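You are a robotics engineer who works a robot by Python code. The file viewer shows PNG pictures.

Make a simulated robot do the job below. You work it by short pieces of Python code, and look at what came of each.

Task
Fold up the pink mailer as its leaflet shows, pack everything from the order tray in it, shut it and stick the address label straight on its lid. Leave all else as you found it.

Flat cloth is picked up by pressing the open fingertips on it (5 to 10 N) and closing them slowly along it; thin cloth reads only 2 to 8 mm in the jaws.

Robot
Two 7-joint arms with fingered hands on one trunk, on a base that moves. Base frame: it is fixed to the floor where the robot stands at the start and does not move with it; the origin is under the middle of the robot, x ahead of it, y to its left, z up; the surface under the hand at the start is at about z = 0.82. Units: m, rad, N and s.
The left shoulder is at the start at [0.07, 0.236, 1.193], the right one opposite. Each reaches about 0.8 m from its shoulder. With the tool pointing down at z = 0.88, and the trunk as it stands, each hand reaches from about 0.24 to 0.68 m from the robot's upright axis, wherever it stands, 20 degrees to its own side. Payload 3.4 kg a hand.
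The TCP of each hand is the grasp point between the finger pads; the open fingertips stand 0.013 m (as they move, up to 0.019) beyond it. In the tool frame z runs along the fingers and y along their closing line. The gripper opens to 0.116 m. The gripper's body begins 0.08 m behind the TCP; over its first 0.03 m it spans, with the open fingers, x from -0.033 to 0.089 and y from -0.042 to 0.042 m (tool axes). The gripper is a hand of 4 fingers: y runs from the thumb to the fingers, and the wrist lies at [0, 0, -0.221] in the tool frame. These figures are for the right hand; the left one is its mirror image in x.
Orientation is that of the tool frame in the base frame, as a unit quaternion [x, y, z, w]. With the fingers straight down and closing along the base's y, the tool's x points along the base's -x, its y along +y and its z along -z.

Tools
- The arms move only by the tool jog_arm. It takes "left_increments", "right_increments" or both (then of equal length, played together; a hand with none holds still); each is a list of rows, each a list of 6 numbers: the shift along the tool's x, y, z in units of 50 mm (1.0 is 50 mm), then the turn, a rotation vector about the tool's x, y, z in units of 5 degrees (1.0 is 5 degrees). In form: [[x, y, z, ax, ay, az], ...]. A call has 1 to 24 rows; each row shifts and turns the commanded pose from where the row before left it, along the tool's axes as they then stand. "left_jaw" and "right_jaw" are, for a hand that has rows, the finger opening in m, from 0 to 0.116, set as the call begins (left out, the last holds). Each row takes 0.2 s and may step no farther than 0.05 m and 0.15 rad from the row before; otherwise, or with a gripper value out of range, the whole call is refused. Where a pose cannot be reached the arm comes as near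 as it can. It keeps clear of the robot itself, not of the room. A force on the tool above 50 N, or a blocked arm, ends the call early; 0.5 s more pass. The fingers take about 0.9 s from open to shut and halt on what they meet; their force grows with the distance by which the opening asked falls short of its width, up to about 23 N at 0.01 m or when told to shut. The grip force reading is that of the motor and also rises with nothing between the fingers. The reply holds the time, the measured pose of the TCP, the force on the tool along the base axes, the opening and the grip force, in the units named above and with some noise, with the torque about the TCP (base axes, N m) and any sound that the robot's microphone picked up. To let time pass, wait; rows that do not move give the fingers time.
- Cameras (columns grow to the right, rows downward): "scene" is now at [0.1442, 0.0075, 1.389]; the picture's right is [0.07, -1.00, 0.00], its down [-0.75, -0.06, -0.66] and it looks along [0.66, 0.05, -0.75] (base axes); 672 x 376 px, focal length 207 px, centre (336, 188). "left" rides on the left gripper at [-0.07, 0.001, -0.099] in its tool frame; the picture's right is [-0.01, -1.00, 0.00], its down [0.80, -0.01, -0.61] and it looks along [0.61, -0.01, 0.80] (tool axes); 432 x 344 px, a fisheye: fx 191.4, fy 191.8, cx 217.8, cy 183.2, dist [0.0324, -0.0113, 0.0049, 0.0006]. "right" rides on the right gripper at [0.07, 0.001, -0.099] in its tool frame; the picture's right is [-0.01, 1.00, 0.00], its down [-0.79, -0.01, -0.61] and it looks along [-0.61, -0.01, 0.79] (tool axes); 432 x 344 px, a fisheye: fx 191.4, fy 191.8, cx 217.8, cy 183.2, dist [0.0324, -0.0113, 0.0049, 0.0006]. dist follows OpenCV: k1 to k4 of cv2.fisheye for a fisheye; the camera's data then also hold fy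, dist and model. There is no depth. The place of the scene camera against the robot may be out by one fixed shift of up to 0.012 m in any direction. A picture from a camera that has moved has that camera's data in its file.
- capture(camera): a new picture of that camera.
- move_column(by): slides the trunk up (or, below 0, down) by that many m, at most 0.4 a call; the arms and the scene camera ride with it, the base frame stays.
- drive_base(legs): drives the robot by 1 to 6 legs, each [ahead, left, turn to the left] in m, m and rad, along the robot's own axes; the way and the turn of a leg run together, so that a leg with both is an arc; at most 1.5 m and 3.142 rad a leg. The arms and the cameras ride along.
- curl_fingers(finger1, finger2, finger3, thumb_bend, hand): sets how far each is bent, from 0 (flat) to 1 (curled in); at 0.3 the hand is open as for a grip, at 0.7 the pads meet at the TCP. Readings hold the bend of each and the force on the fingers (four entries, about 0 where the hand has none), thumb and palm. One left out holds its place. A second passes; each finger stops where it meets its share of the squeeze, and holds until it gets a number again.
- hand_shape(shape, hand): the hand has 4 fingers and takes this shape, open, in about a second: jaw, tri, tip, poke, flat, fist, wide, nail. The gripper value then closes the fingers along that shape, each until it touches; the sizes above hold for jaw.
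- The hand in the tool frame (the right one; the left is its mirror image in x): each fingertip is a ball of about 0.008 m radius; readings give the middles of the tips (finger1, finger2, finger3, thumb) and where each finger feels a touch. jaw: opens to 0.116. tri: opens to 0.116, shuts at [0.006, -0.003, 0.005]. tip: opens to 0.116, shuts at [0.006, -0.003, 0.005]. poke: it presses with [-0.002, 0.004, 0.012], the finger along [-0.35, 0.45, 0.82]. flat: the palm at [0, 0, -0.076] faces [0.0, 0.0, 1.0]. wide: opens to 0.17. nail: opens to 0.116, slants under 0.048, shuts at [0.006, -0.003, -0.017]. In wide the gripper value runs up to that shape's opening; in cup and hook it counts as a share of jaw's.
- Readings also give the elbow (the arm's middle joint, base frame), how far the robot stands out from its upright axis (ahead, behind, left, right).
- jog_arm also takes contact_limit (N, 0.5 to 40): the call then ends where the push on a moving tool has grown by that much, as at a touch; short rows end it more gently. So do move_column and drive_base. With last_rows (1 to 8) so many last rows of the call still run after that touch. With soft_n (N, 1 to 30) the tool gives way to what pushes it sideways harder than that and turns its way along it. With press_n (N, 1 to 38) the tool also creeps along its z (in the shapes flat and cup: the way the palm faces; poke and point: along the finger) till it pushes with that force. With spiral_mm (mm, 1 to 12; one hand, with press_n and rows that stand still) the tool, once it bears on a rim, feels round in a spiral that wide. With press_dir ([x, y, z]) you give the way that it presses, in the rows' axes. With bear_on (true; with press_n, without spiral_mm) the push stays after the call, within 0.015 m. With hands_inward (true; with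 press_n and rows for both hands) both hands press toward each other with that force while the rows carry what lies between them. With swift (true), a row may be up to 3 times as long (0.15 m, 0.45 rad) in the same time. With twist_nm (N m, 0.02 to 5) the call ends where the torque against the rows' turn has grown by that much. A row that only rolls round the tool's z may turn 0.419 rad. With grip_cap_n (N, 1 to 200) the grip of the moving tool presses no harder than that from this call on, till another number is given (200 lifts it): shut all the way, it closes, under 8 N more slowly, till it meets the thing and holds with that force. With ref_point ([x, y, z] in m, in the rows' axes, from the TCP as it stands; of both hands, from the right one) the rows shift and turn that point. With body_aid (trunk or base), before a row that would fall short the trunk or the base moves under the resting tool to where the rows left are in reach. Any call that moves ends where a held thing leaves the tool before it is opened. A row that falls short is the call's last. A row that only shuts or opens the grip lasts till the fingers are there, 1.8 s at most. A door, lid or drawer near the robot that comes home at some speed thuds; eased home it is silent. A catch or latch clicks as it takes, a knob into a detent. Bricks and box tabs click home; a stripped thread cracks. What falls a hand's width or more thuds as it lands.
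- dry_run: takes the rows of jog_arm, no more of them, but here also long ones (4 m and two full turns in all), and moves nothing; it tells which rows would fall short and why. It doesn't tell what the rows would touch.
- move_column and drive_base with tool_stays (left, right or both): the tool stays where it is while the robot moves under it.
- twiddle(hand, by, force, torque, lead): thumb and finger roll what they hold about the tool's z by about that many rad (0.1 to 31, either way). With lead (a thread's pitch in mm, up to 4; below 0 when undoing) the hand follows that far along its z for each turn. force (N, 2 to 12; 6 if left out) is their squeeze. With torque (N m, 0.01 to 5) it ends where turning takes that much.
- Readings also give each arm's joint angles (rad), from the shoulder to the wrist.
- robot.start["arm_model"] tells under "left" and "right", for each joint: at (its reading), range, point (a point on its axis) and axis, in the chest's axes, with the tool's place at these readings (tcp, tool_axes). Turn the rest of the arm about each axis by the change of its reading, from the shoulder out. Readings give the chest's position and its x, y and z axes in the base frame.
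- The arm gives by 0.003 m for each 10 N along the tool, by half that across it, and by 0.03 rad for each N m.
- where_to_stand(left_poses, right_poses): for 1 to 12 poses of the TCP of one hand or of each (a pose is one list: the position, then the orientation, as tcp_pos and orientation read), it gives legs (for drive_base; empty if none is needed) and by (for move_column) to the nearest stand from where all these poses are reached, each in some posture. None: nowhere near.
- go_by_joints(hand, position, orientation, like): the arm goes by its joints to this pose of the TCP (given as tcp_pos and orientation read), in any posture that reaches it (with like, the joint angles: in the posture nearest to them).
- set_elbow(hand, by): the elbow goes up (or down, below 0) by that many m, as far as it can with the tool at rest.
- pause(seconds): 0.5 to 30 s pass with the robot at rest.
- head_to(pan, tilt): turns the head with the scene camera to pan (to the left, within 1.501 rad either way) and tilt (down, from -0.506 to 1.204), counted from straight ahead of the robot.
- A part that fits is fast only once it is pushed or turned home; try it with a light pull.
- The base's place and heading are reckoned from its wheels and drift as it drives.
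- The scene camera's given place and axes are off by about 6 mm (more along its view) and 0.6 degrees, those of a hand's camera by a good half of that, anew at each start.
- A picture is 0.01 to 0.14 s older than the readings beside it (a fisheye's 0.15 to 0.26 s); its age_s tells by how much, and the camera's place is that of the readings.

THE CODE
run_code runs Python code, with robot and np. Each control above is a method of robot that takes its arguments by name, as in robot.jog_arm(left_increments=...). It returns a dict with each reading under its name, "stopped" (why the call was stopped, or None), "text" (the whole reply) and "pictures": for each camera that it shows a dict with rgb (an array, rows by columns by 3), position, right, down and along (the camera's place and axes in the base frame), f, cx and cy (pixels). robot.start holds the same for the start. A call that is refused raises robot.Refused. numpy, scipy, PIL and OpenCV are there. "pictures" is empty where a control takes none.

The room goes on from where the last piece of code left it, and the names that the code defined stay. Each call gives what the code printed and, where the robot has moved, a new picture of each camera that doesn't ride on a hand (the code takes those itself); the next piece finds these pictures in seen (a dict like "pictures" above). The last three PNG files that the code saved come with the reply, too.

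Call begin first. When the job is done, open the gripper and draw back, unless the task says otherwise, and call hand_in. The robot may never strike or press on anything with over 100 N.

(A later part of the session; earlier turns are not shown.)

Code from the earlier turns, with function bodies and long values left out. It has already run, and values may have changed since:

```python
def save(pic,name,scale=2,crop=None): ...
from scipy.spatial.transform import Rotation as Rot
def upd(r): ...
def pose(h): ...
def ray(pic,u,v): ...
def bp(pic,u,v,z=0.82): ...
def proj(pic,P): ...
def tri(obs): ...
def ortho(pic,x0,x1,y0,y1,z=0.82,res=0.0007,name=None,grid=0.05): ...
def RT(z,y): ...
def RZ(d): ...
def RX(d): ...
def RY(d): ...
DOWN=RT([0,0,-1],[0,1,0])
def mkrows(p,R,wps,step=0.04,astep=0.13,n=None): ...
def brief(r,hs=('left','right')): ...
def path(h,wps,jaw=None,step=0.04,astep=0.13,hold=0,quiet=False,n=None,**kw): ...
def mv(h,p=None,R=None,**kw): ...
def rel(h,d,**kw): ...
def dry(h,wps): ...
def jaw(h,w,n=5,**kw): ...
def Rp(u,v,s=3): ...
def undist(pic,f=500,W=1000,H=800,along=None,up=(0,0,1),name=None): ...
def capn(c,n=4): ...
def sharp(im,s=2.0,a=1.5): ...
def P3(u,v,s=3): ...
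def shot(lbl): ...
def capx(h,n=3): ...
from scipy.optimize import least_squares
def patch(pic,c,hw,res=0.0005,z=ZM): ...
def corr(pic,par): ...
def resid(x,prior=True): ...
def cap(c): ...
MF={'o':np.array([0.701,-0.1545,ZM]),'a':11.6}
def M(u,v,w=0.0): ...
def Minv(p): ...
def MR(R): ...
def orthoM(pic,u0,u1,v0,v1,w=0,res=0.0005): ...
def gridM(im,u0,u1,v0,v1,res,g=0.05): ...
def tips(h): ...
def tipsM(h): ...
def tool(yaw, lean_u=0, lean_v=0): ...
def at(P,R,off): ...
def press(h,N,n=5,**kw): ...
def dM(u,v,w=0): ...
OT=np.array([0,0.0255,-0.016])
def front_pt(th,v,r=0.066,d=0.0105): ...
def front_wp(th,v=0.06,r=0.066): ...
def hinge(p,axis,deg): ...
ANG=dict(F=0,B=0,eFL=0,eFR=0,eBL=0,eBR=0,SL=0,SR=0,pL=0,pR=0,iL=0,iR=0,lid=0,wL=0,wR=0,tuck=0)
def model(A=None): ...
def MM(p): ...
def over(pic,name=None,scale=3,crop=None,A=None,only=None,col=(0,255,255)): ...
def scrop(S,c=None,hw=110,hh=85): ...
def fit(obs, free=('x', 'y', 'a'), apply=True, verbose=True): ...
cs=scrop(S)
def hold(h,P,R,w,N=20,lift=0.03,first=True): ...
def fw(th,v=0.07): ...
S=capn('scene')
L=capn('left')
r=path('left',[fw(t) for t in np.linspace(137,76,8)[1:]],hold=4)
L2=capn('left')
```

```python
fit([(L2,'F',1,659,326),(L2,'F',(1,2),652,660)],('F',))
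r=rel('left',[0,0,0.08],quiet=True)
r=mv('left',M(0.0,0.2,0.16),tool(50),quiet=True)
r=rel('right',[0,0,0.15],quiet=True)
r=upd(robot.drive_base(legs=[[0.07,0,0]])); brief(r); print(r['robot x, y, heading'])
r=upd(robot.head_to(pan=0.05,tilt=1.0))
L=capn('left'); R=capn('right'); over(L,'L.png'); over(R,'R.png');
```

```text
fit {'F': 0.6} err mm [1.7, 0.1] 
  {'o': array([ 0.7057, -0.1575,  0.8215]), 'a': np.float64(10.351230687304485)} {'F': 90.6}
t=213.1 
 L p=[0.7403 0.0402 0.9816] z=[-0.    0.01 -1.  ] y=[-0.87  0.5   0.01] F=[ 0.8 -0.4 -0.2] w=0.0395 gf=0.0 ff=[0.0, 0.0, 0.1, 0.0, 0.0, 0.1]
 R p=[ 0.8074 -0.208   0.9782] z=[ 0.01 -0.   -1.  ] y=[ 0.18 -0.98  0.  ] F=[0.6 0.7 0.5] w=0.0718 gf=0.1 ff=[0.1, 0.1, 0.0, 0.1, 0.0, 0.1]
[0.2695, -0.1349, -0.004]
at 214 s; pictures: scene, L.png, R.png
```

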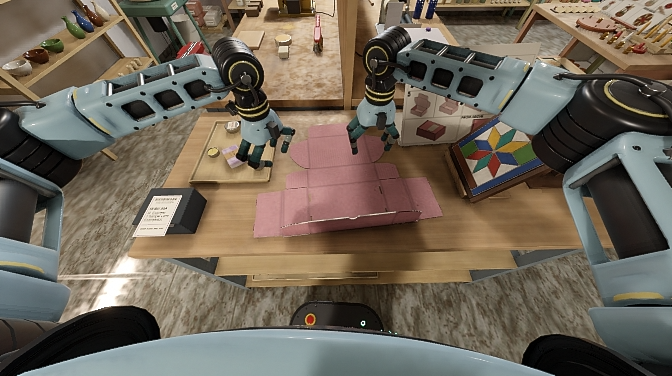

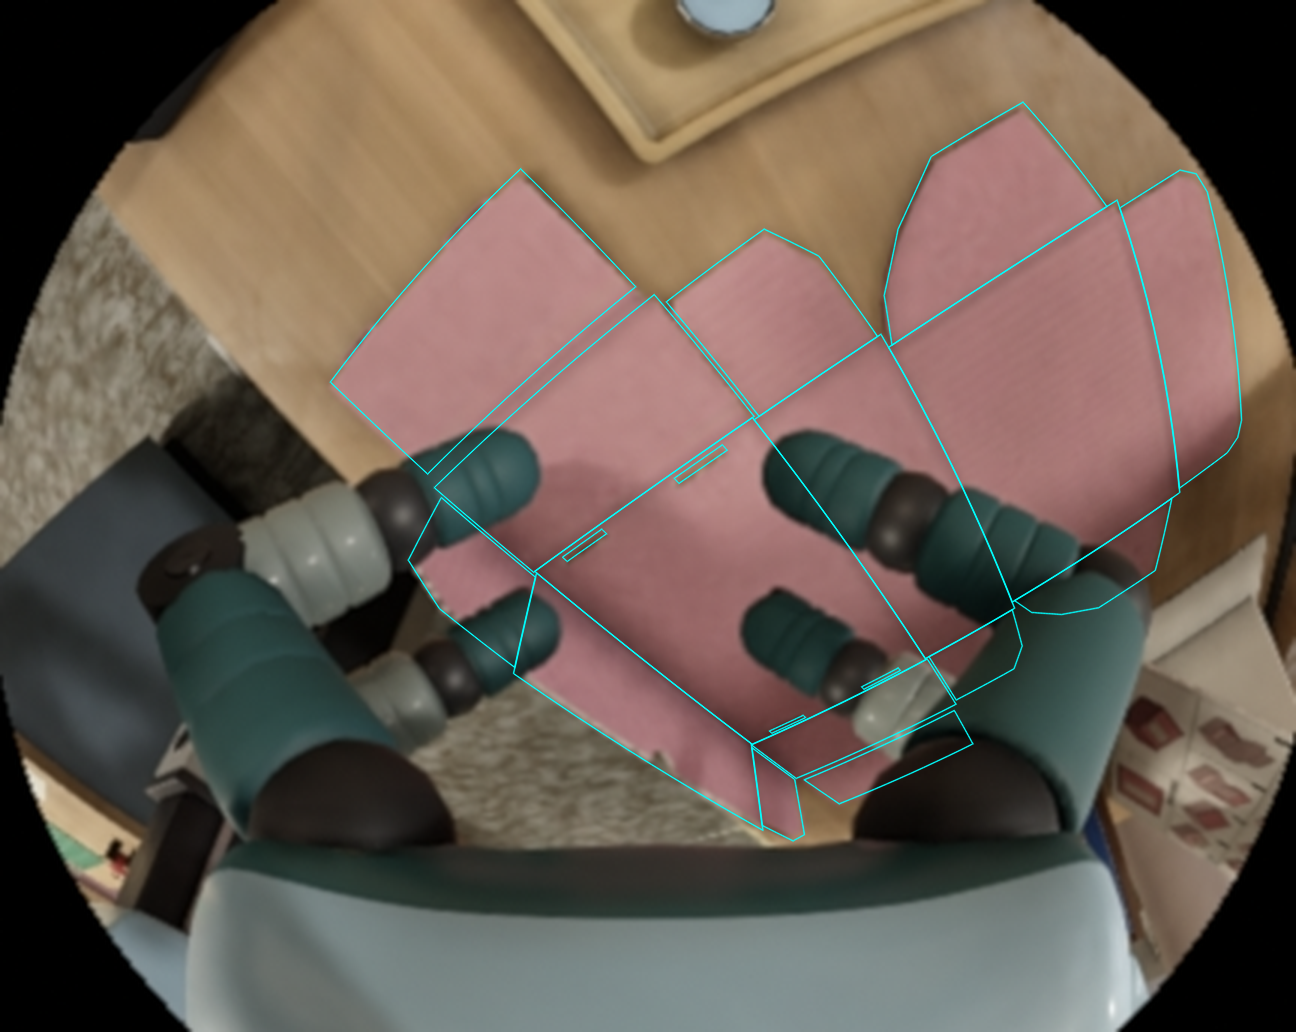

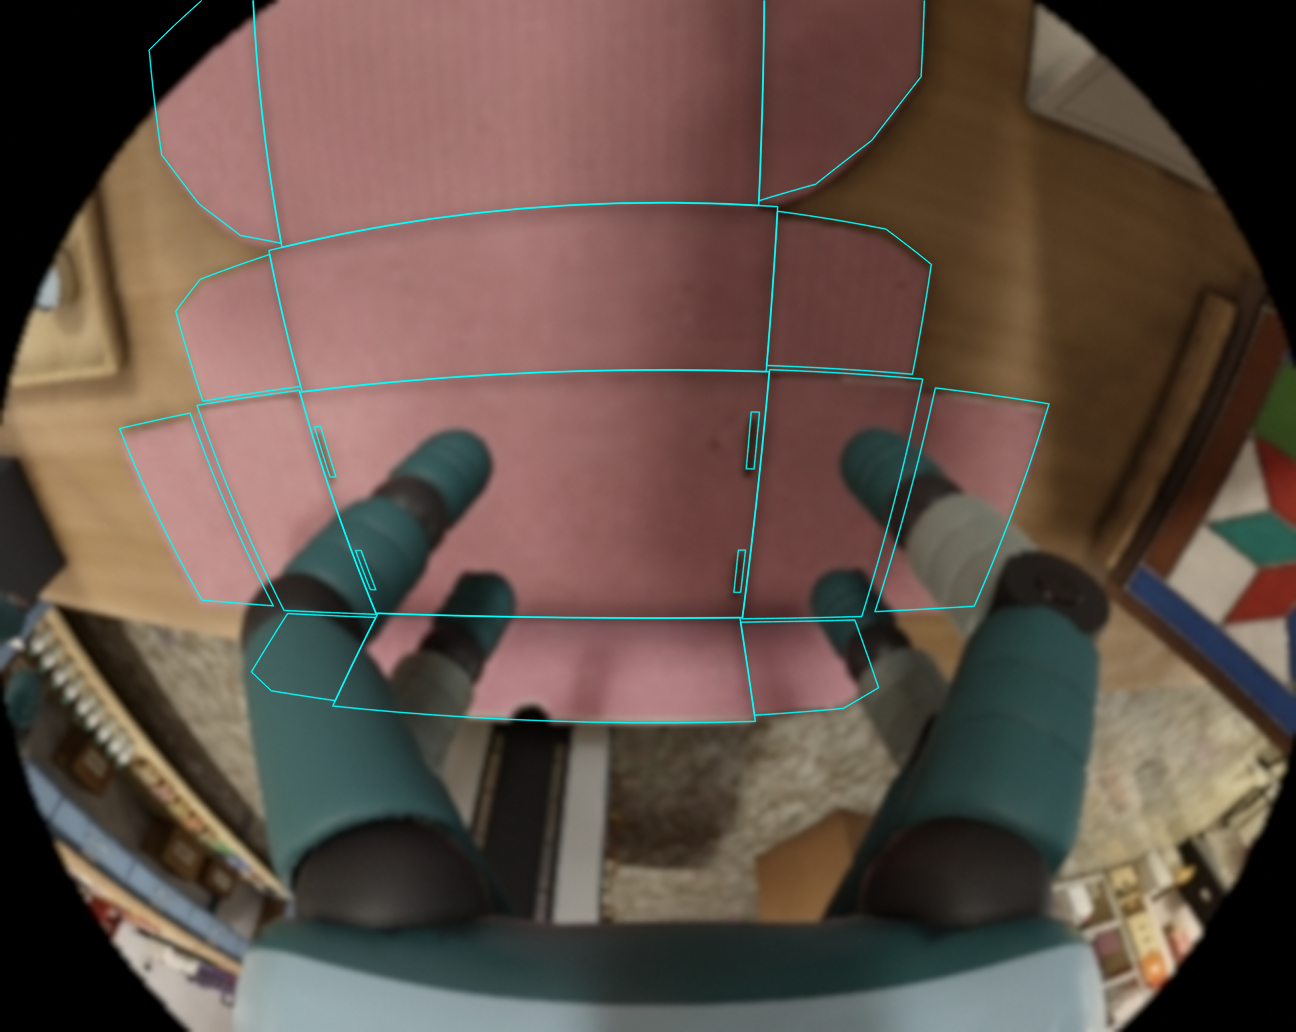

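```python
hold('right',M(0.005,-0.03),tool(180),0.07,22,first=False)
nO=np.array([-np.sin(np.radians(39)),np.cos(np.radians(39)),0])
Rw=RZ(MF['a'])*RZ(39)*RX(-12)*DOWN
cW=np.array([0.1865,0.153,0])
def Wp(out,w): return at(MM(cW+nO*out+[0,0,w]),Rw,OT)
dry('left',[(Wp(0.014,0.06),Rw),(Wp(0.014,0.007),Rw),(Wp(0.0,0.007),Rw)])
r=mv('left',Wp(0.014,0.07),Rw)
r=mv('left',Wp(0.014,0.018),Rw,contact_limit=3); print(tipsM('left'),r['left_elbow'])
L=capn('left'); over(L,'L.png');
```

```text
t=219.8 
 R p=[ 0.7166 -0.1846  0.8365] z=[ 0.  0. -1.] y=[ 0.18 -0.98  0.  ] F=[-0.8 -1.3 21.2] w=0.0696 gf=0.0 ff=[2.0, 9.3, 1.9, 0.1, 8.2, 0.0]
  >> right joints allow a turn about the tool's z of: [3.491, -2.443]
[[ 0.0247 -0.0723  0.0111]
 [-0.0128 -0.0724  0.0112]
 [-0.0136  0.0146  0.0114]
 [ 0.0244  0.0146  0.0108]]
every row is in reach
left fingertips at the last pose, as now bent (base frame): [[0.874, 0.04, 0.828], [0.849, 0.012, 0.829], [0.888, -0.022, 0.839], [0.913, 0.007, 0.839]]
t=221.6 
 L p=[0.8725 0.017  0.8804] z=[ 0.16 -0.13 -0.98] y=[-0.74  0.64 -0.2 ] F=[-0.1 -0.6 -1.6] w=0.0395 gf=0.0 ff=[0.0, 0.1, 0.0, 0.0, 0.0, 0.0]
  >> left joints allow a turn about the tool's z of: [2.967, -3.142]
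t=224.3 
 L p=[0.8732 0.0164 0.8304] z=[ 0.16 -0.14 -0.98] y=[-0.74  0.64 -0.21] F=[-0.4 -1.   0. ] w=0.0395 gf=0.1 ff=[0.0, 0.0, 0.0, 0.0, 0.0, 0.0]
  >> left joints allow a turn about the tool's z of: [2.793, -3.142]
[[0.1926 0.1764 0.0188]
 [0.1631 0.1513 0.0195]
 [0.1953 0.1118 0.0294]
 [0.225  0.1356 0.0303]] [0.5792, 0.1981, 1.1166]
at 224 s; pictures: scene, L.png
```

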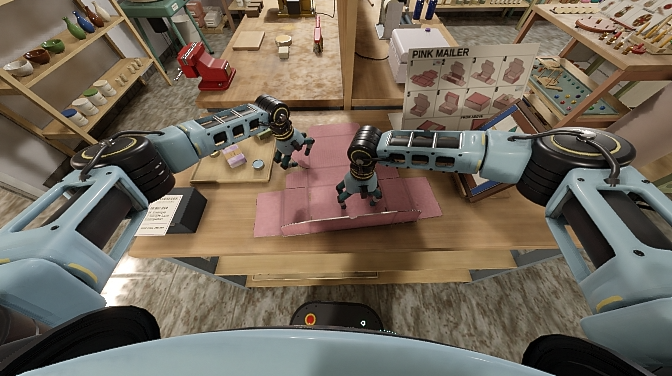

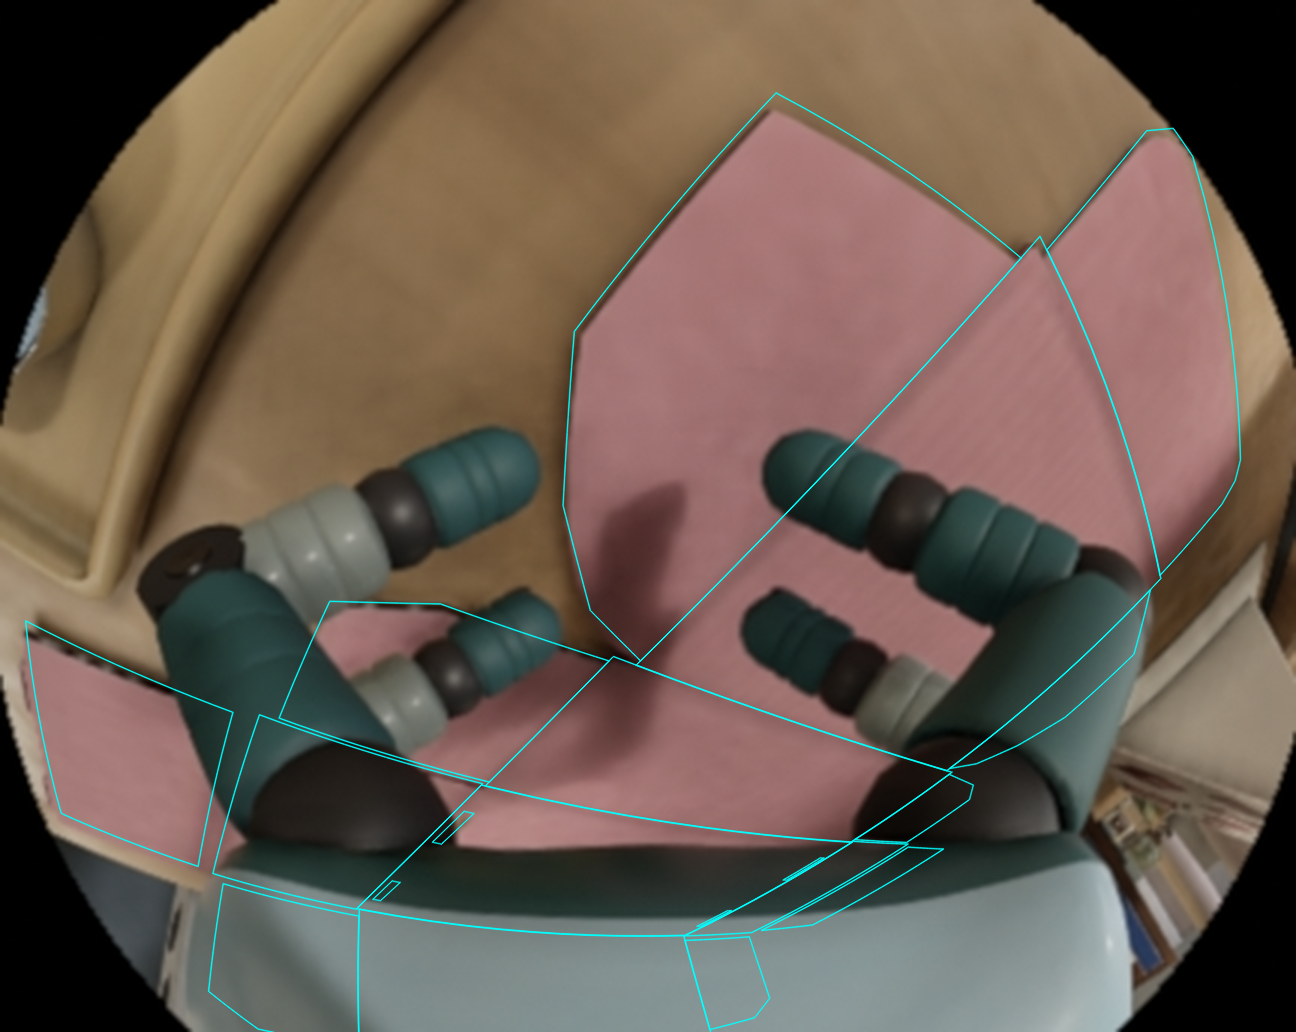

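```python
r=rel('left',[0,0,-0.02],contact_limit=1.5,step=0.004,quiet=True)
r=press('left',2.5,n=4)
def outs(): return ((tipsM('left')[:2]-cW)@nO)
for k in range(8):
    r=rel('left',RZ(MF['a']).apply(-nO*0.003),step=0.0015,press_n=2.5,hold=2,quiet=True)
    F=RZ(-MF['a']).apply(r['left_ft_force']); print(outs(),tipsM('left')[:2,2],F@nO,r['left_finger forces'][:2])
    if outs().mean()<0.0035: break
p0,R0=pose('left')
def rot_about(p,R,piv,axis,deg):
    Q=Rot.from_rotvec(np.radians(deg)*np.array(axis)); return (piv+Q.apply(p-piv),Q*R)
def bwp(th,extra=0.002): return rot_about(p0+RZ(MF['a']).apply(-nO*extra),R0,M(0.077,0,0),dM(0,-1,0),th)
r=path('left',[bwp(t) for t in np.arange(2,21,2)],hold=3); print(r['right_ft_force'])
ANG['B']=20
L=capn('left'); over(L,'L.png');
```

```text
t=225.8 STOPPED: stopped in row 5 (left hand): the force on the tool changed by as much as was asked; the commanded pose now lies on the row's line, as far along as the tool got 
 L p=[0.8726 0.0159 0.8188] z=[ 0.16 -0.14 -0.98] y=[-0.74  0.64 -0.21] F=[-0.9 -0.3  0.4] w=0.0395 gf=0.0 ff=[0.7, 0.0, 0.1, 0.0, 0.0, 0.0]
  >> left joints allow a turn about the tool's z of: [2.793, -3.142]
  >> stopped in row 5 (left hand): the force on the tool changed by as much as was asked; the commanded pose now lies on the row's line, as far along as the tool got
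t=227.2 
 L p=[0.8727 0.0155 0.8188] z=[ 0.16 -0.14 -0.98] y=[-0.74  0.64 -0.21] F=[-0.6  0.1  2.7] w=0.0393 gf=0.0 ff=[2.4, 0.3, 0.0, 0.0, 0.1, 0.0]
  >> left joints allow a turn about the tool's z of: [2.793, -3.142]
[0.0101 0.0102] [0.0079 0.0081] 0.5540891833046226 [2.3, 0.0]
[0.0072 0.0066] [0.0069 0.0082] -0.03295297382583973 [2.1, 0.0]
[0.0051 0.0048] [0.0068 0.0077] 0.8568121030558603 [2.0, 0.5]
[0.0043 0.0037] [0.0071 0.0072] 2.668531309178269 [0.1, 3.2]
[0.002  0.0012] [0.0083 0.0085] 3.8817147525837137 [0.0, 4.7]
t=236.6 
 L p=[0.8774 0.0032 0.864 ] z=[ 0.48 -0.08 -0.87] y=[-0.64  0.65 -0.41] F=[ 0.1  0.1 -0.4] w=0.0399 gf=0.2 ff=[0.0, 0.0, 0.1, 0.0, 0.0, 0.0]
  >> left joints allow a turn about the tool's z of: [3.665, -3.316]
[-0.3, 0.1, 21.6]
at 237 s; pictures: scene, L.png
```

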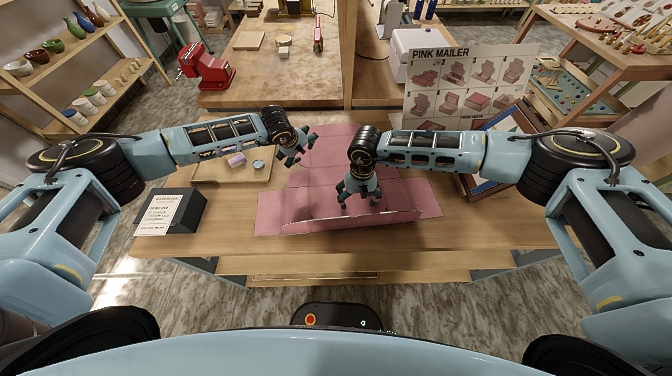

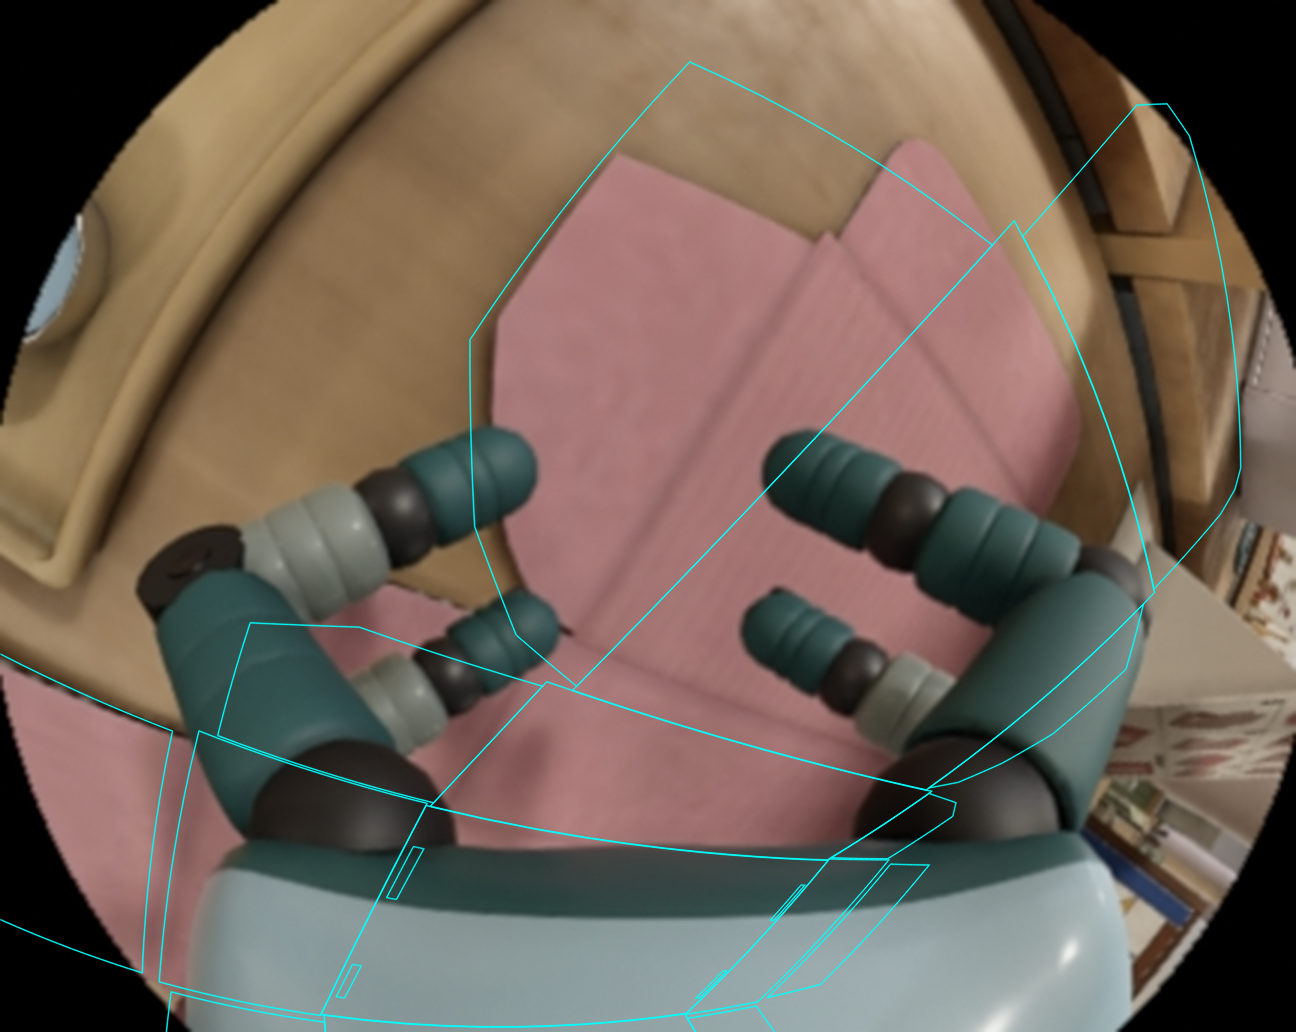

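```python
ANG['B']=0
fit([(L,'wL',4,617,153),(L,'wL',3,497,320),(L,'lid',1,832,232),(L,'wL',0,572,632)],('x','y','a','B'),apply=False)
def Rroll(t): return RZ(MF['a'])*RZ(39)*RX(-t)*DOWN
r=mv('left',at(MM(cW+nO*0.014+[0,0,0.07]),Rroll(6),[0,0.043,0.006]),Rroll(6),quiet=True)
upd(robot.hand_shape(shape='jaw',hand='left')); r=jaw('left',0.08); print(r['left_fingertips'])
OJ=np.mean(r['left_fingertips'][:2],0)
def Wq(out,w,t): return (at(MM(cW+nO*out+[0,0,w]),Rroll(t),OJ),Rroll(t))
r=path('left',[Wq(0.012,0.018,6)])
r=rel('left',[0,0,-0.02],contact_limit=1.5,step=0.004,quiet=True); print(tipsM('left'))
w0=tipsM('left')[:2,2].mean()
for o in (0.008,0.006,0.004,0.002):
    r=path('left',[Wq(o,w0+0.0005,6)],hold=3,quiet=True); F=RZ(-MF['a']).apply(r['left_ft_force']); print(o,outs(),tipsM('left')[:2,2],F@nO,F[2],r['left_finger forces'][:2])
    if F@nO>3: break
L=capn('left'); over(L,'L.png');
```

```text
fit {'x': -2.5, 'y': -2.1, 'a': -1.6, 'B': 0.0} err mm [1.1, 0.7, 0.7, 0.4] 
  {'o': array([ 0.7032, -0.1596,  0.8215]), 'a': np.float64(8.794806843701148)} {'B': 0.0}
t=240.8 
 L p=[0.8831 0.0095 0.9013] z=[ 0.08 -0.06 -0.99] y=[-0.75  0.65 -0.1 ] F=[ 0.3 -0.1  0.2] w=0.0796 gf=0.0 ff=[0.0, 0.0, 0.0, 0.0, 0.0, 0.1]
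  >> left joints allow a turn about the tool's z of: [2.793, -3.142]
[[-0.0188, 0.0479, 0.0049], [0.0192, 0.0482, 0.0051], [0.019, -0.0477, 0.0049], [-0.0196, -0.048, 0.0055]]
t=241.9 
 L p=[0.8905 0.0025 0.8501] z=[ 0.07 -0.07 -0.99] y=[-0.75  0.65 -0.1 ] F=[-0.1 -0.2  0.6] w=0.0799 gf=0.0 ff=[0.0, 0.1, 0.0, 0.0, 0.0, 0.0]
  >> left joints allow a turn about the tool's z of: [2.793, -3.142]
t=243.5 STOPPED: stopped in row 5 (left hand): the force on the tool changed by as much as was asked; the commanded pose now lies on the row's line, as far along as the tool got 
 L p=[0.8901 0.0011 0.8378] z=[ 0.08 -0.07 -0.99] y=[-0.75  0.65 -0.1 ] F=[ 1.1 -0.3  0.4] w=0.0794 gf=0.0 ff=[1.1, 0.1, 0.0, 0.0, 0.0, 0.0]
  >> left joints allow a turn about the tool's z of: [2.793, -3.142]
  >> stopped in row 5 (left hand): the force on the tool changed by as much as was asked; the commanded pose now lies on the row's line, as far along as the tool got
[[0.1949 0.1714 0.0066]
 [0.1658 0.1475 0.0076]
 [0.2252 0.0736 0.0162]
 [0.2555 0.0976 0.0157]]
0.008 [0.0089 0.0086] [0.0072 0.0082] 0.054412342065178504 0.3 [0.1, 0.0]
0.006 [0.0056 0.0051] [0.0081 0.0091] -0.1846963944348743 0.0 [0.0, 0.1]
0.004 [0.0043 0.004 ] [0.0077 0.0087] -0.45523026182710363 -0.7 [0.0, 0.0]
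0.002 [0.0021 0.0019] [0.0081 0.0091] 0.39008823564225575 0.8 [0.0, 0.1]
at 249 s; pictures: scene, L.png
```

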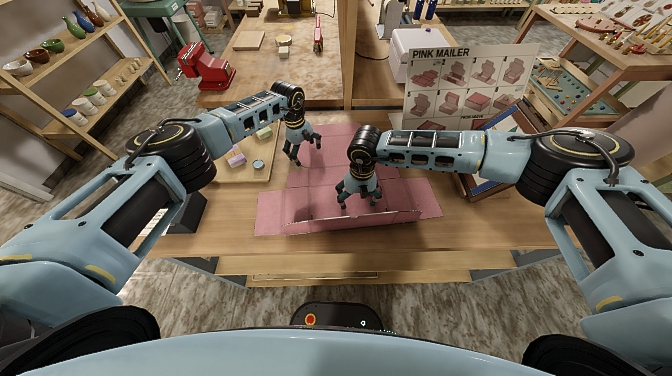

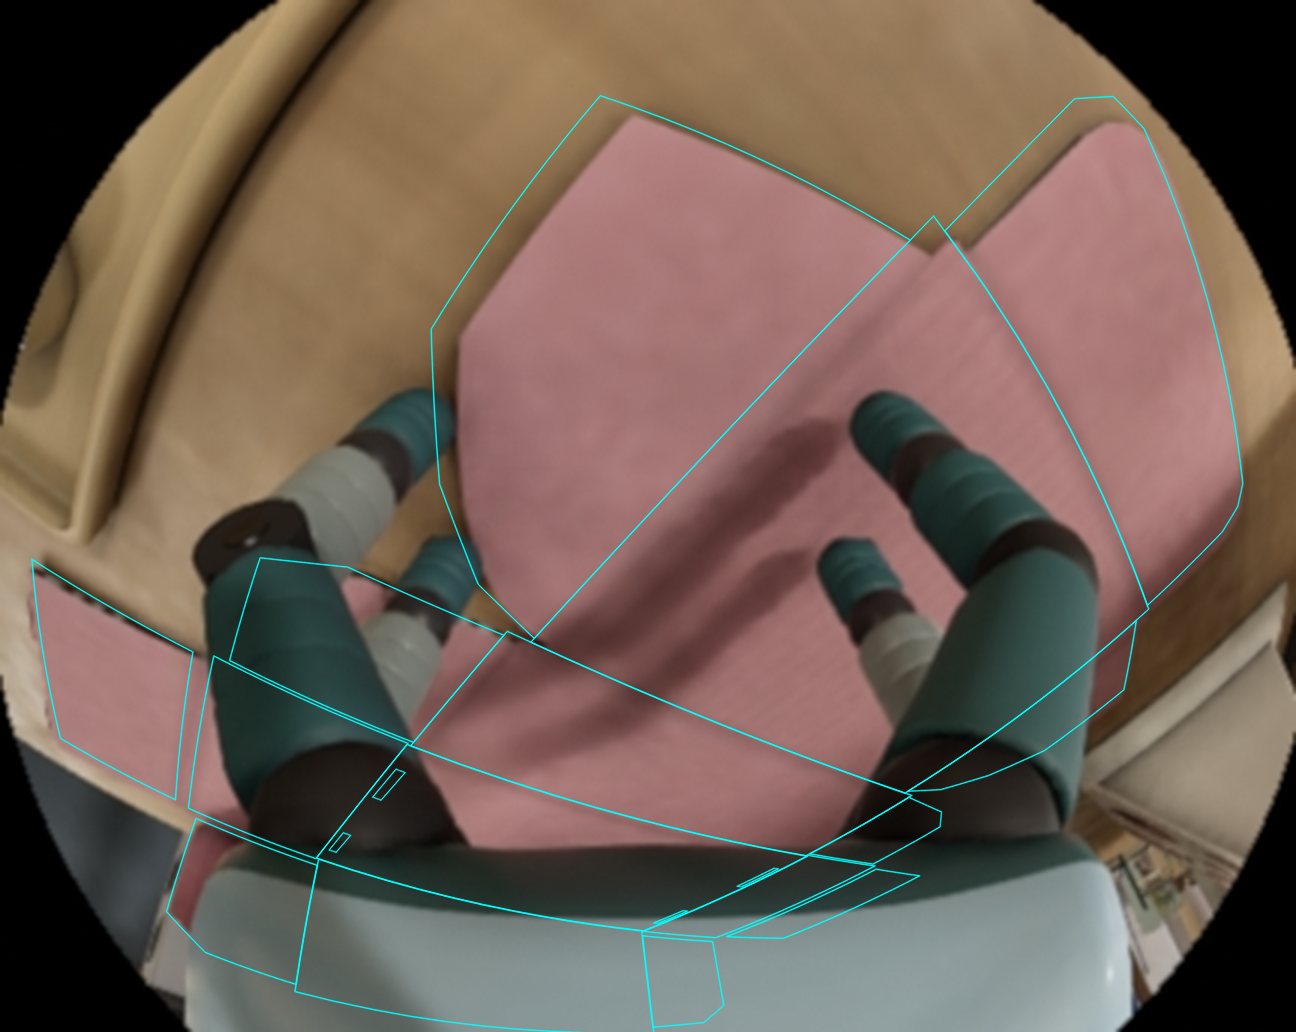

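```python
fit([(L,'wL',4,633,116),(L,'wL',3,461,337),(L,'lid',1,953,241),(L,'iL',2,36,572),(L,'wL',5,932,255)],('x','y','a'))
r=path('left',[Wq(0.012,w0+0.002,6)],quiet=True)
hold('right',M(0.005,-0.02),tool(180),0.095,34)
for o in (0.007,0.005,0.003,0.001):
    r=path('left',[Wq(o,w0,6)],hold=2,quiet=True); F=RZ(-MF['a']).apply(r['left_ft_force']); print(o,outs(),tipsM('left')[:2,2],F@nO,F[2],r['left_finger forces'][:2])
    if sum(r['left_finger forces'][:2])>2.2: break
o1=outs().mean()
r=path('left',[Wq(o1-0.0005+0.002*(t-6)/45,w0+0.001+0.002*(t-6)/45,t) for t in np.linspace(6,51,9)[1:]],hold=2); print(outs(),tipsM('left')[:2,2],r['left_elbow'])
L=capn('left'); over(L,'L.png');
```

```text
fit {'x': 1.0, 'y': -5.4, 'a': -0.3} err mm [0.6, 1.1, 1.0, 3.8, 1.4] 
  {'o': array([ 0.7067, -0.1629,  0.8215]), 'a': np.float64(10.08255202343108)} {}
t=255.6 
 R p=[ 0.7154 -0.1797  0.8345] z=[ 0.01  0.   -1.  ] y=[ 0.17 -0.98 -0.  ] F=[-3.3 -2.1 36. ] w=0.0966 gf=0.0 ff=[5.7, 13.1, 5.5, 0.1, 11.5, 0.1]
  >> right joints allow a turn about the tool's z of: [3.491, -2.443]
[[ 0.0241 -0.074   0.0082]
 [-0.0138 -0.0738  0.0085]
 [-0.0138  0.0372  0.0082]
 [ 0.0241  0.0369  0.0079]]
0.007 [0.0065 0.006 ] [0.0059 0.0069] -0.44332412064282606 1.4000000000000001 [1.4, 0.6]
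0.005 [0.0041 0.0054] [0.0074 0.0073] 0.4030508846212658 0.30000000000000004 [0.1, 1.0]
0.003 [0.0034 0.0045] [0.0081 0.0082] 1.0780522871899512 1.4000000000000001 [0.1, 1.6]
0.001 [0.0032 0.0015] [0.0075 0.0083] 2.7356163036002132 2.5000000000000004 [0.8, 2.4]
t=262.6 
 L p=[0.8809 0.0055 0.8713] z=[ 0.59 -0.51 -0.63] y=[-0.47  0.42 -0.78] F=[-1.7  0.9 -0.4] w=0.0799 gf=0.1 ff=[0.0, 2.3, 0.0, 0.0, 0.0, 0.1]
  >> left joints allow a turn about the tool's z of: [4.363, -3.84]
[0.0033 0.0048] [0.0092 0.0085] [0.513, 0.2857, 1.0962]
at 263 s; pictures: scene, L.png
```

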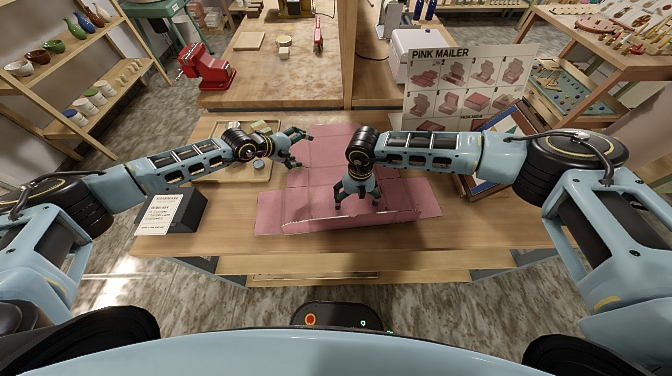

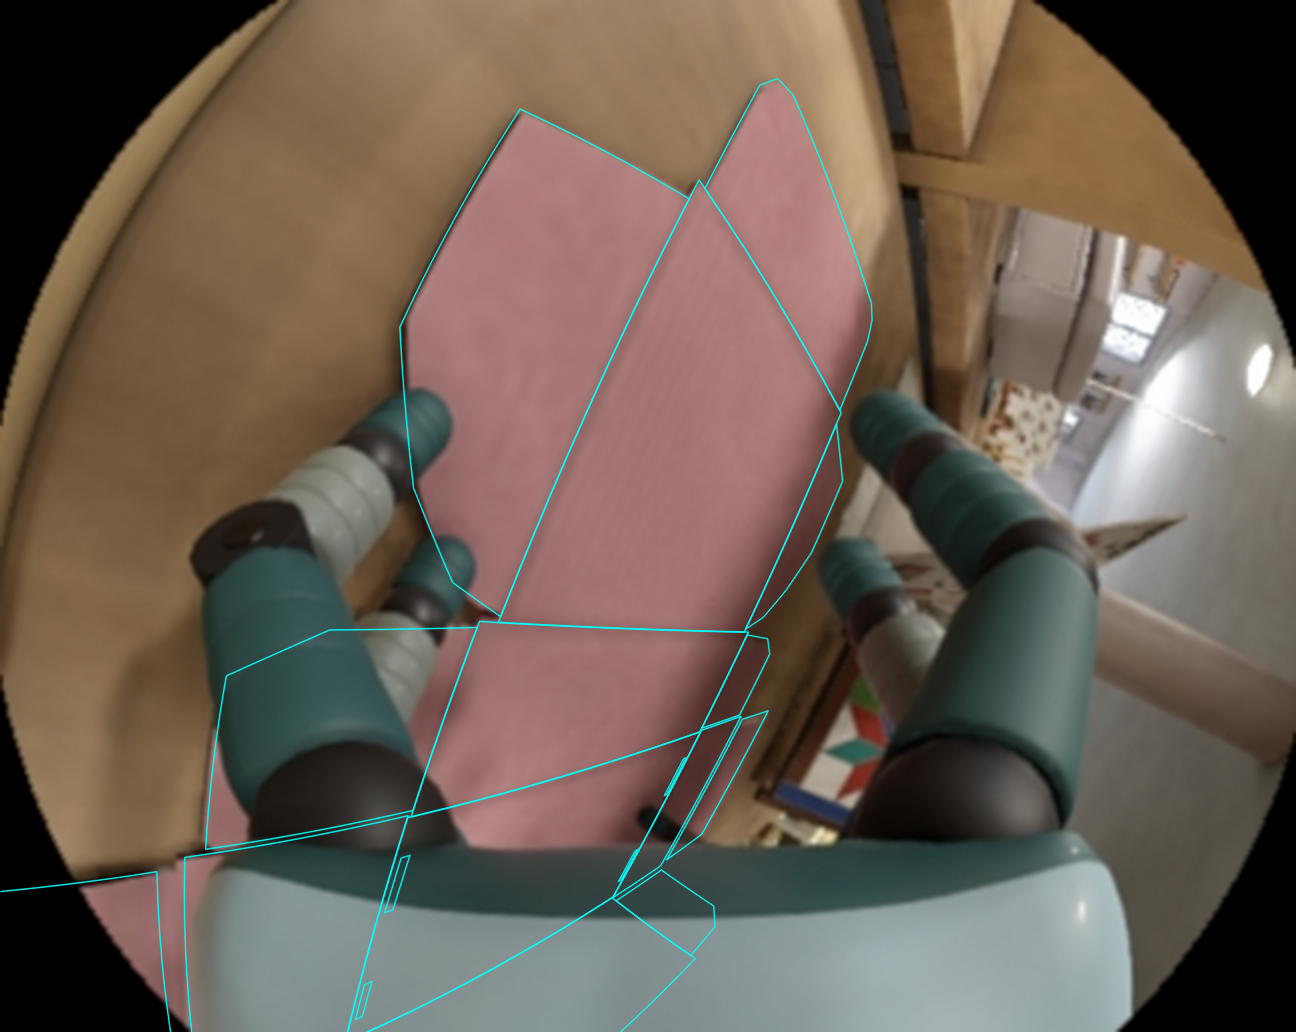

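```python
r=path('left',[Wq(0.022,0.011,51)],step=0.01)
r=rel('right',[0,0,0.11],quiet=True)
r=mv('right',M(-0.077,0,0.12),tool(90),jaw=0.04)
R=capn('right'); over(R,'R.png',2);
r=mv('right',M(-0.0775,0,0.055),tool(90),contact_limit=3)
r=jaw('right',0.0,n=7,grip_cap_n=12)
pg,Rg=pose('right')
def gw(a): 
    p,Q=rot_about(pg,Rg,M(0.372,0,0),dM(0,1,0),a); return (p,Q)
r=path('right',[gw(a) for a in np.linspace(0,13,11)[1:]],hold=3)
L=capn('left'); save(L,'L.png',3); S=capn('scene'); save(S,'S.png',5,scrop(S))
```

```text
t=263.6 
 L p=[0.8661 0.0169 0.8729] z=[ 0.59 -0.51 -0.62] y=[-0.47  0.41 -0.78] F=[0.7 1.1 0. ] w=0.0794 gf=0.1 ff=[0.0, 0.1, 0.1, 0.1, 0.0, 0.1]
  >> left joints allow a turn about the tool's z of: [4.363, -3.84]
t=268.1 
 R p=[ 0.6308 -0.1761  0.943 ] z=[-0.    0.01 -1.  ] y=[-0.98 -0.18  0.  ] F=[-0.3 -0.1 -0.8] w=0.0393 gf=0.1 ff=[0.0, 0.0, 0.0, 0.0, 0.0, 0.0]
  >> right joints allow a turn about the tool's z of: [1.571, -4.363]
t=271.3 
 R p=[ 0.6312 -0.1761  0.8756] z=[ 0. -0. -1.] y=[-0.98 -0.18 -0.  ] F=[ 0.3 -0.1  1. ] w=0.0393 gf=0.0 ff=[0.0, 0.0, 0.1, 0.0, 0.0, 0.1]
  >> right joints allow a turn about the tool's z of: [1.92, -4.363]
t=274.9 
 R p=[ 0.6312 -0.1756  0.8753] z=[ 0.01 -0.   -1.  ] y=[-0.98 -0.18 -0.01] F=[-0.7 -0.1  0.6] w=0.0001 gf=11.7 ff=[11.3, 10.7, 10.0, 0.0, 11.8, 0.0]
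  >> right joints allow a turn about the tool's z of: [1.92, -4.363]
t=277.7 
 R p=[ 0.6545 -0.1719  0.9773] z=[-0.22 -0.05 -0.97] y=[-0.96 -0.17  0.22] F=[-0.5  0.1 -1.8] w=0.0001 gf=12.0 ff=[11.5, 10.4, 9.5, 0.1, 12.1, 0.1]
  >> right joints allow a turn about the tool's z of: [2.443, -4.189]
at 278 s; pictures: scene, R.png, L.png, S.png
```

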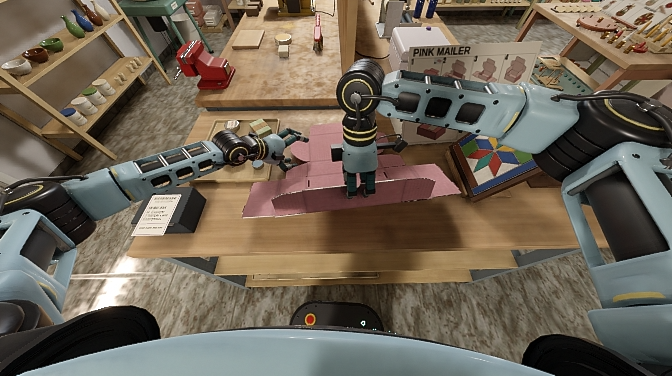

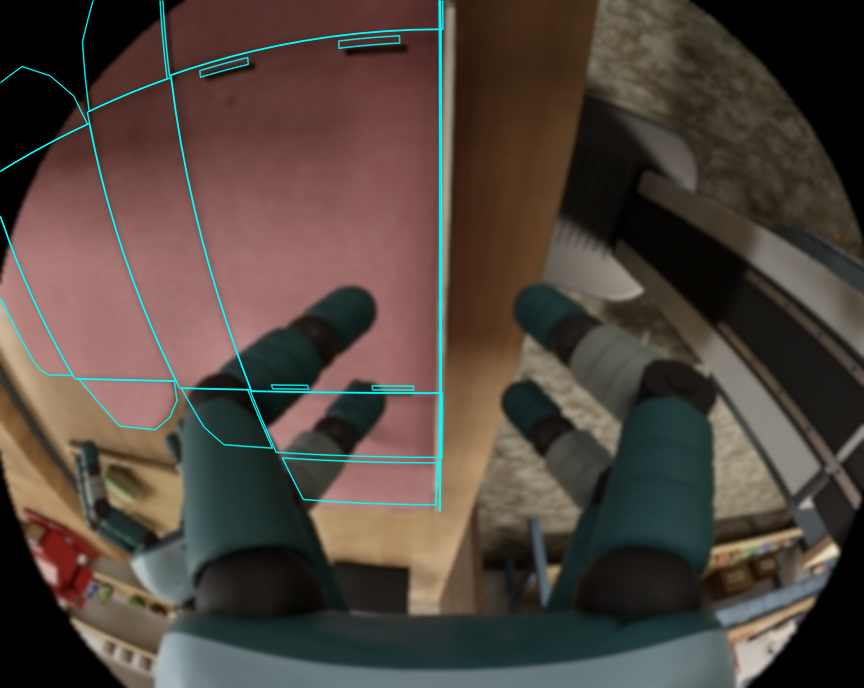

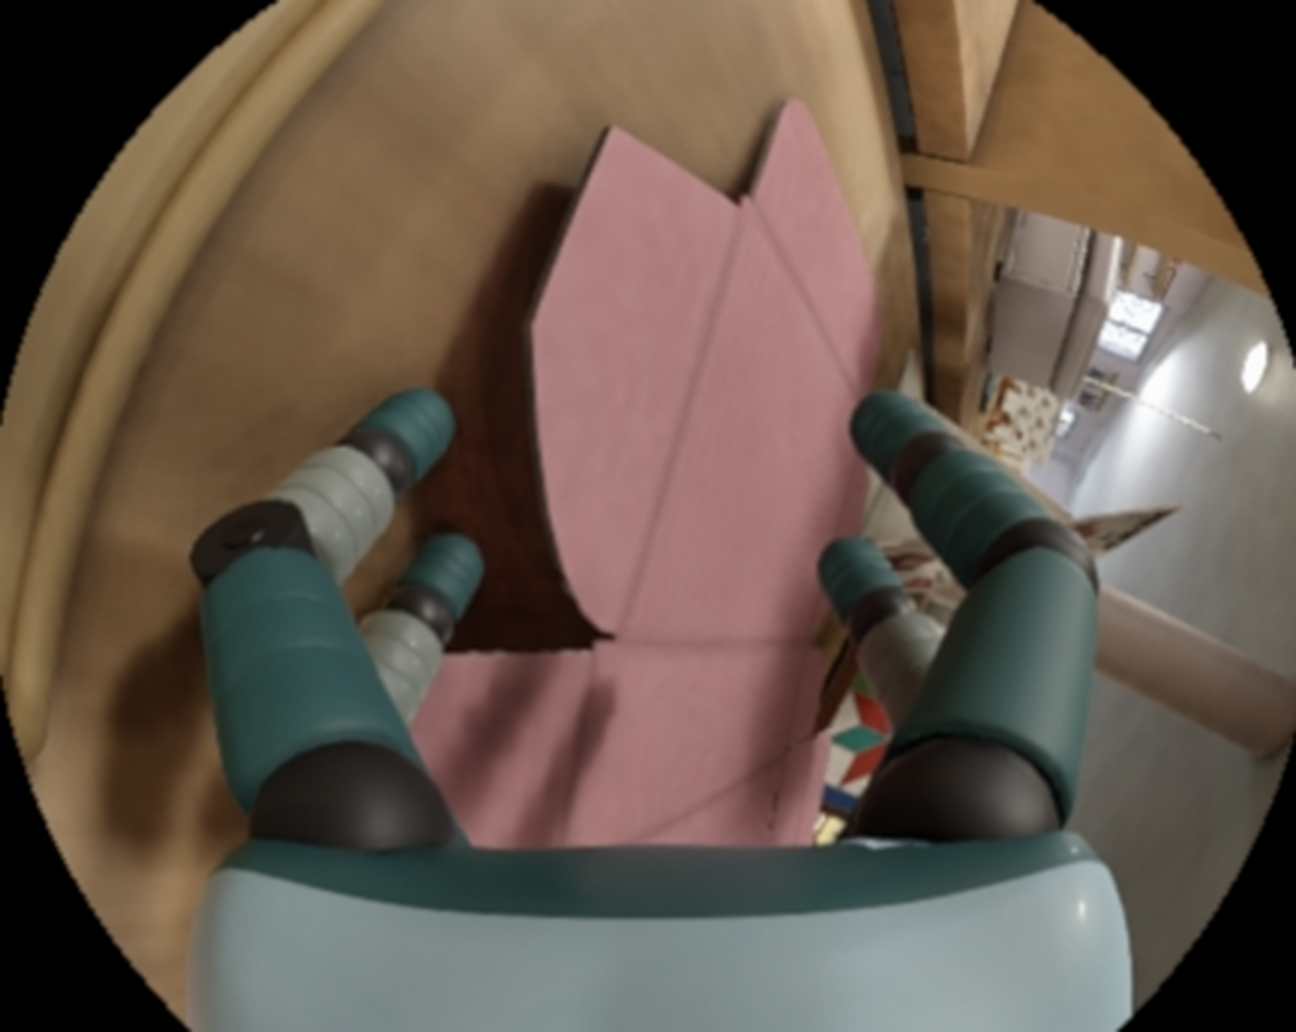

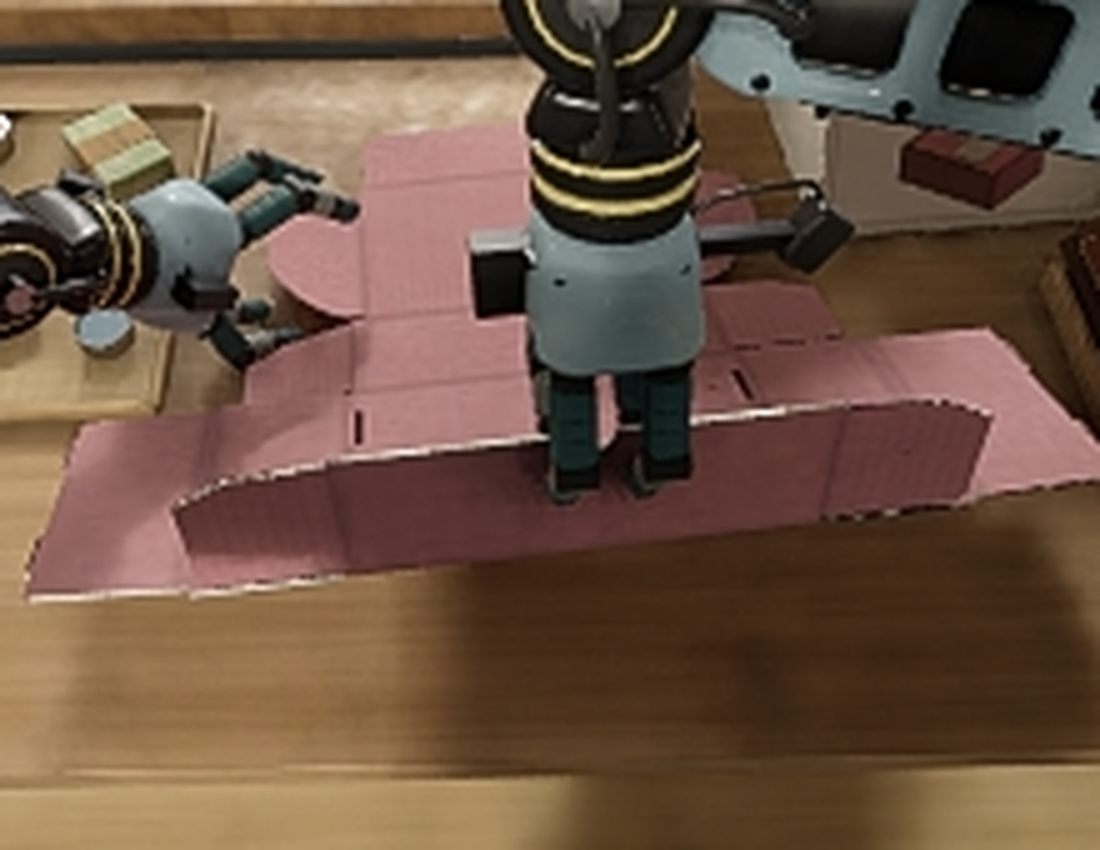

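```python
def Rr(yaw,t): return RZ(MF['a'])*RZ(yaw)*RX(-t)*DOWN
R1=Rr(18,53)
wps=[(at(M(0.205,0.185,0.011),R1,OJ),R1),(at(M(0.218,0.150,0.011),R1,OJ),R1)]
dry('left',wps)
r=path('left',wps,contact_limit=3,step=0.01); print(tipsM('left'),r['left_elbow'])
r=path('right',[gw(a) for a in np.linspace(13,0.3,11)[1:]],hold=3); print(r['left_finger forces'])
L=capn('left'); over(L,'L.png',2); S=capn('scene'); over(S,'S.png',5,scrop(S));
```

```text
every row is in reach
left fingertips at the last pose, as now bent (base frame): [[0.911, 0.031, 0.834], [0.878, 0.013, 0.834], [0.905, -0.038, 0.911], [0.938, -0.02, 0.911]]
t=281.6 
 L p=[0.9064 0.0008 0.8746] z=[ 0.38 -0.7  -0.6 ] y=[-0.29  0.53 -0.8 ] F=[ 0.3 -1.1 -0.6] w=0.0806 gf=0.0 ff=[0.9, 0.0, 0.1, 0.1, 0.0, 0.0]
  >> left joints allow a turn about the tool's z of: [1.92, -4.887]
[[0.2355 0.1555 0.0114]
 [0.1993 0.1429 0.012 ]
 [0.2174 0.0894 0.0884]
 [0.2543 0.1008 0.0882]] [0.5369, 0.2474, 1.075]
t=284.3 
 R p=[ 0.6321 -0.1765  0.8766] z=[-0.   -0.01 -1.  ] y=[-0.98 -0.18  0.  ] F=[ 0.2 -0.7 -0.1] w=0.0001 gf=12.1 ff=[12.4, 9.7, 12.4, 0.0, 9.9, 0.0]
  >> right joints allow a turn about the tool's z of: [1.92, -4.363]
[0.1, 0.6, 0.0, 0.1, 0.0, 0.1]
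at 284 s; pictures: scene, L.png, S.png
```

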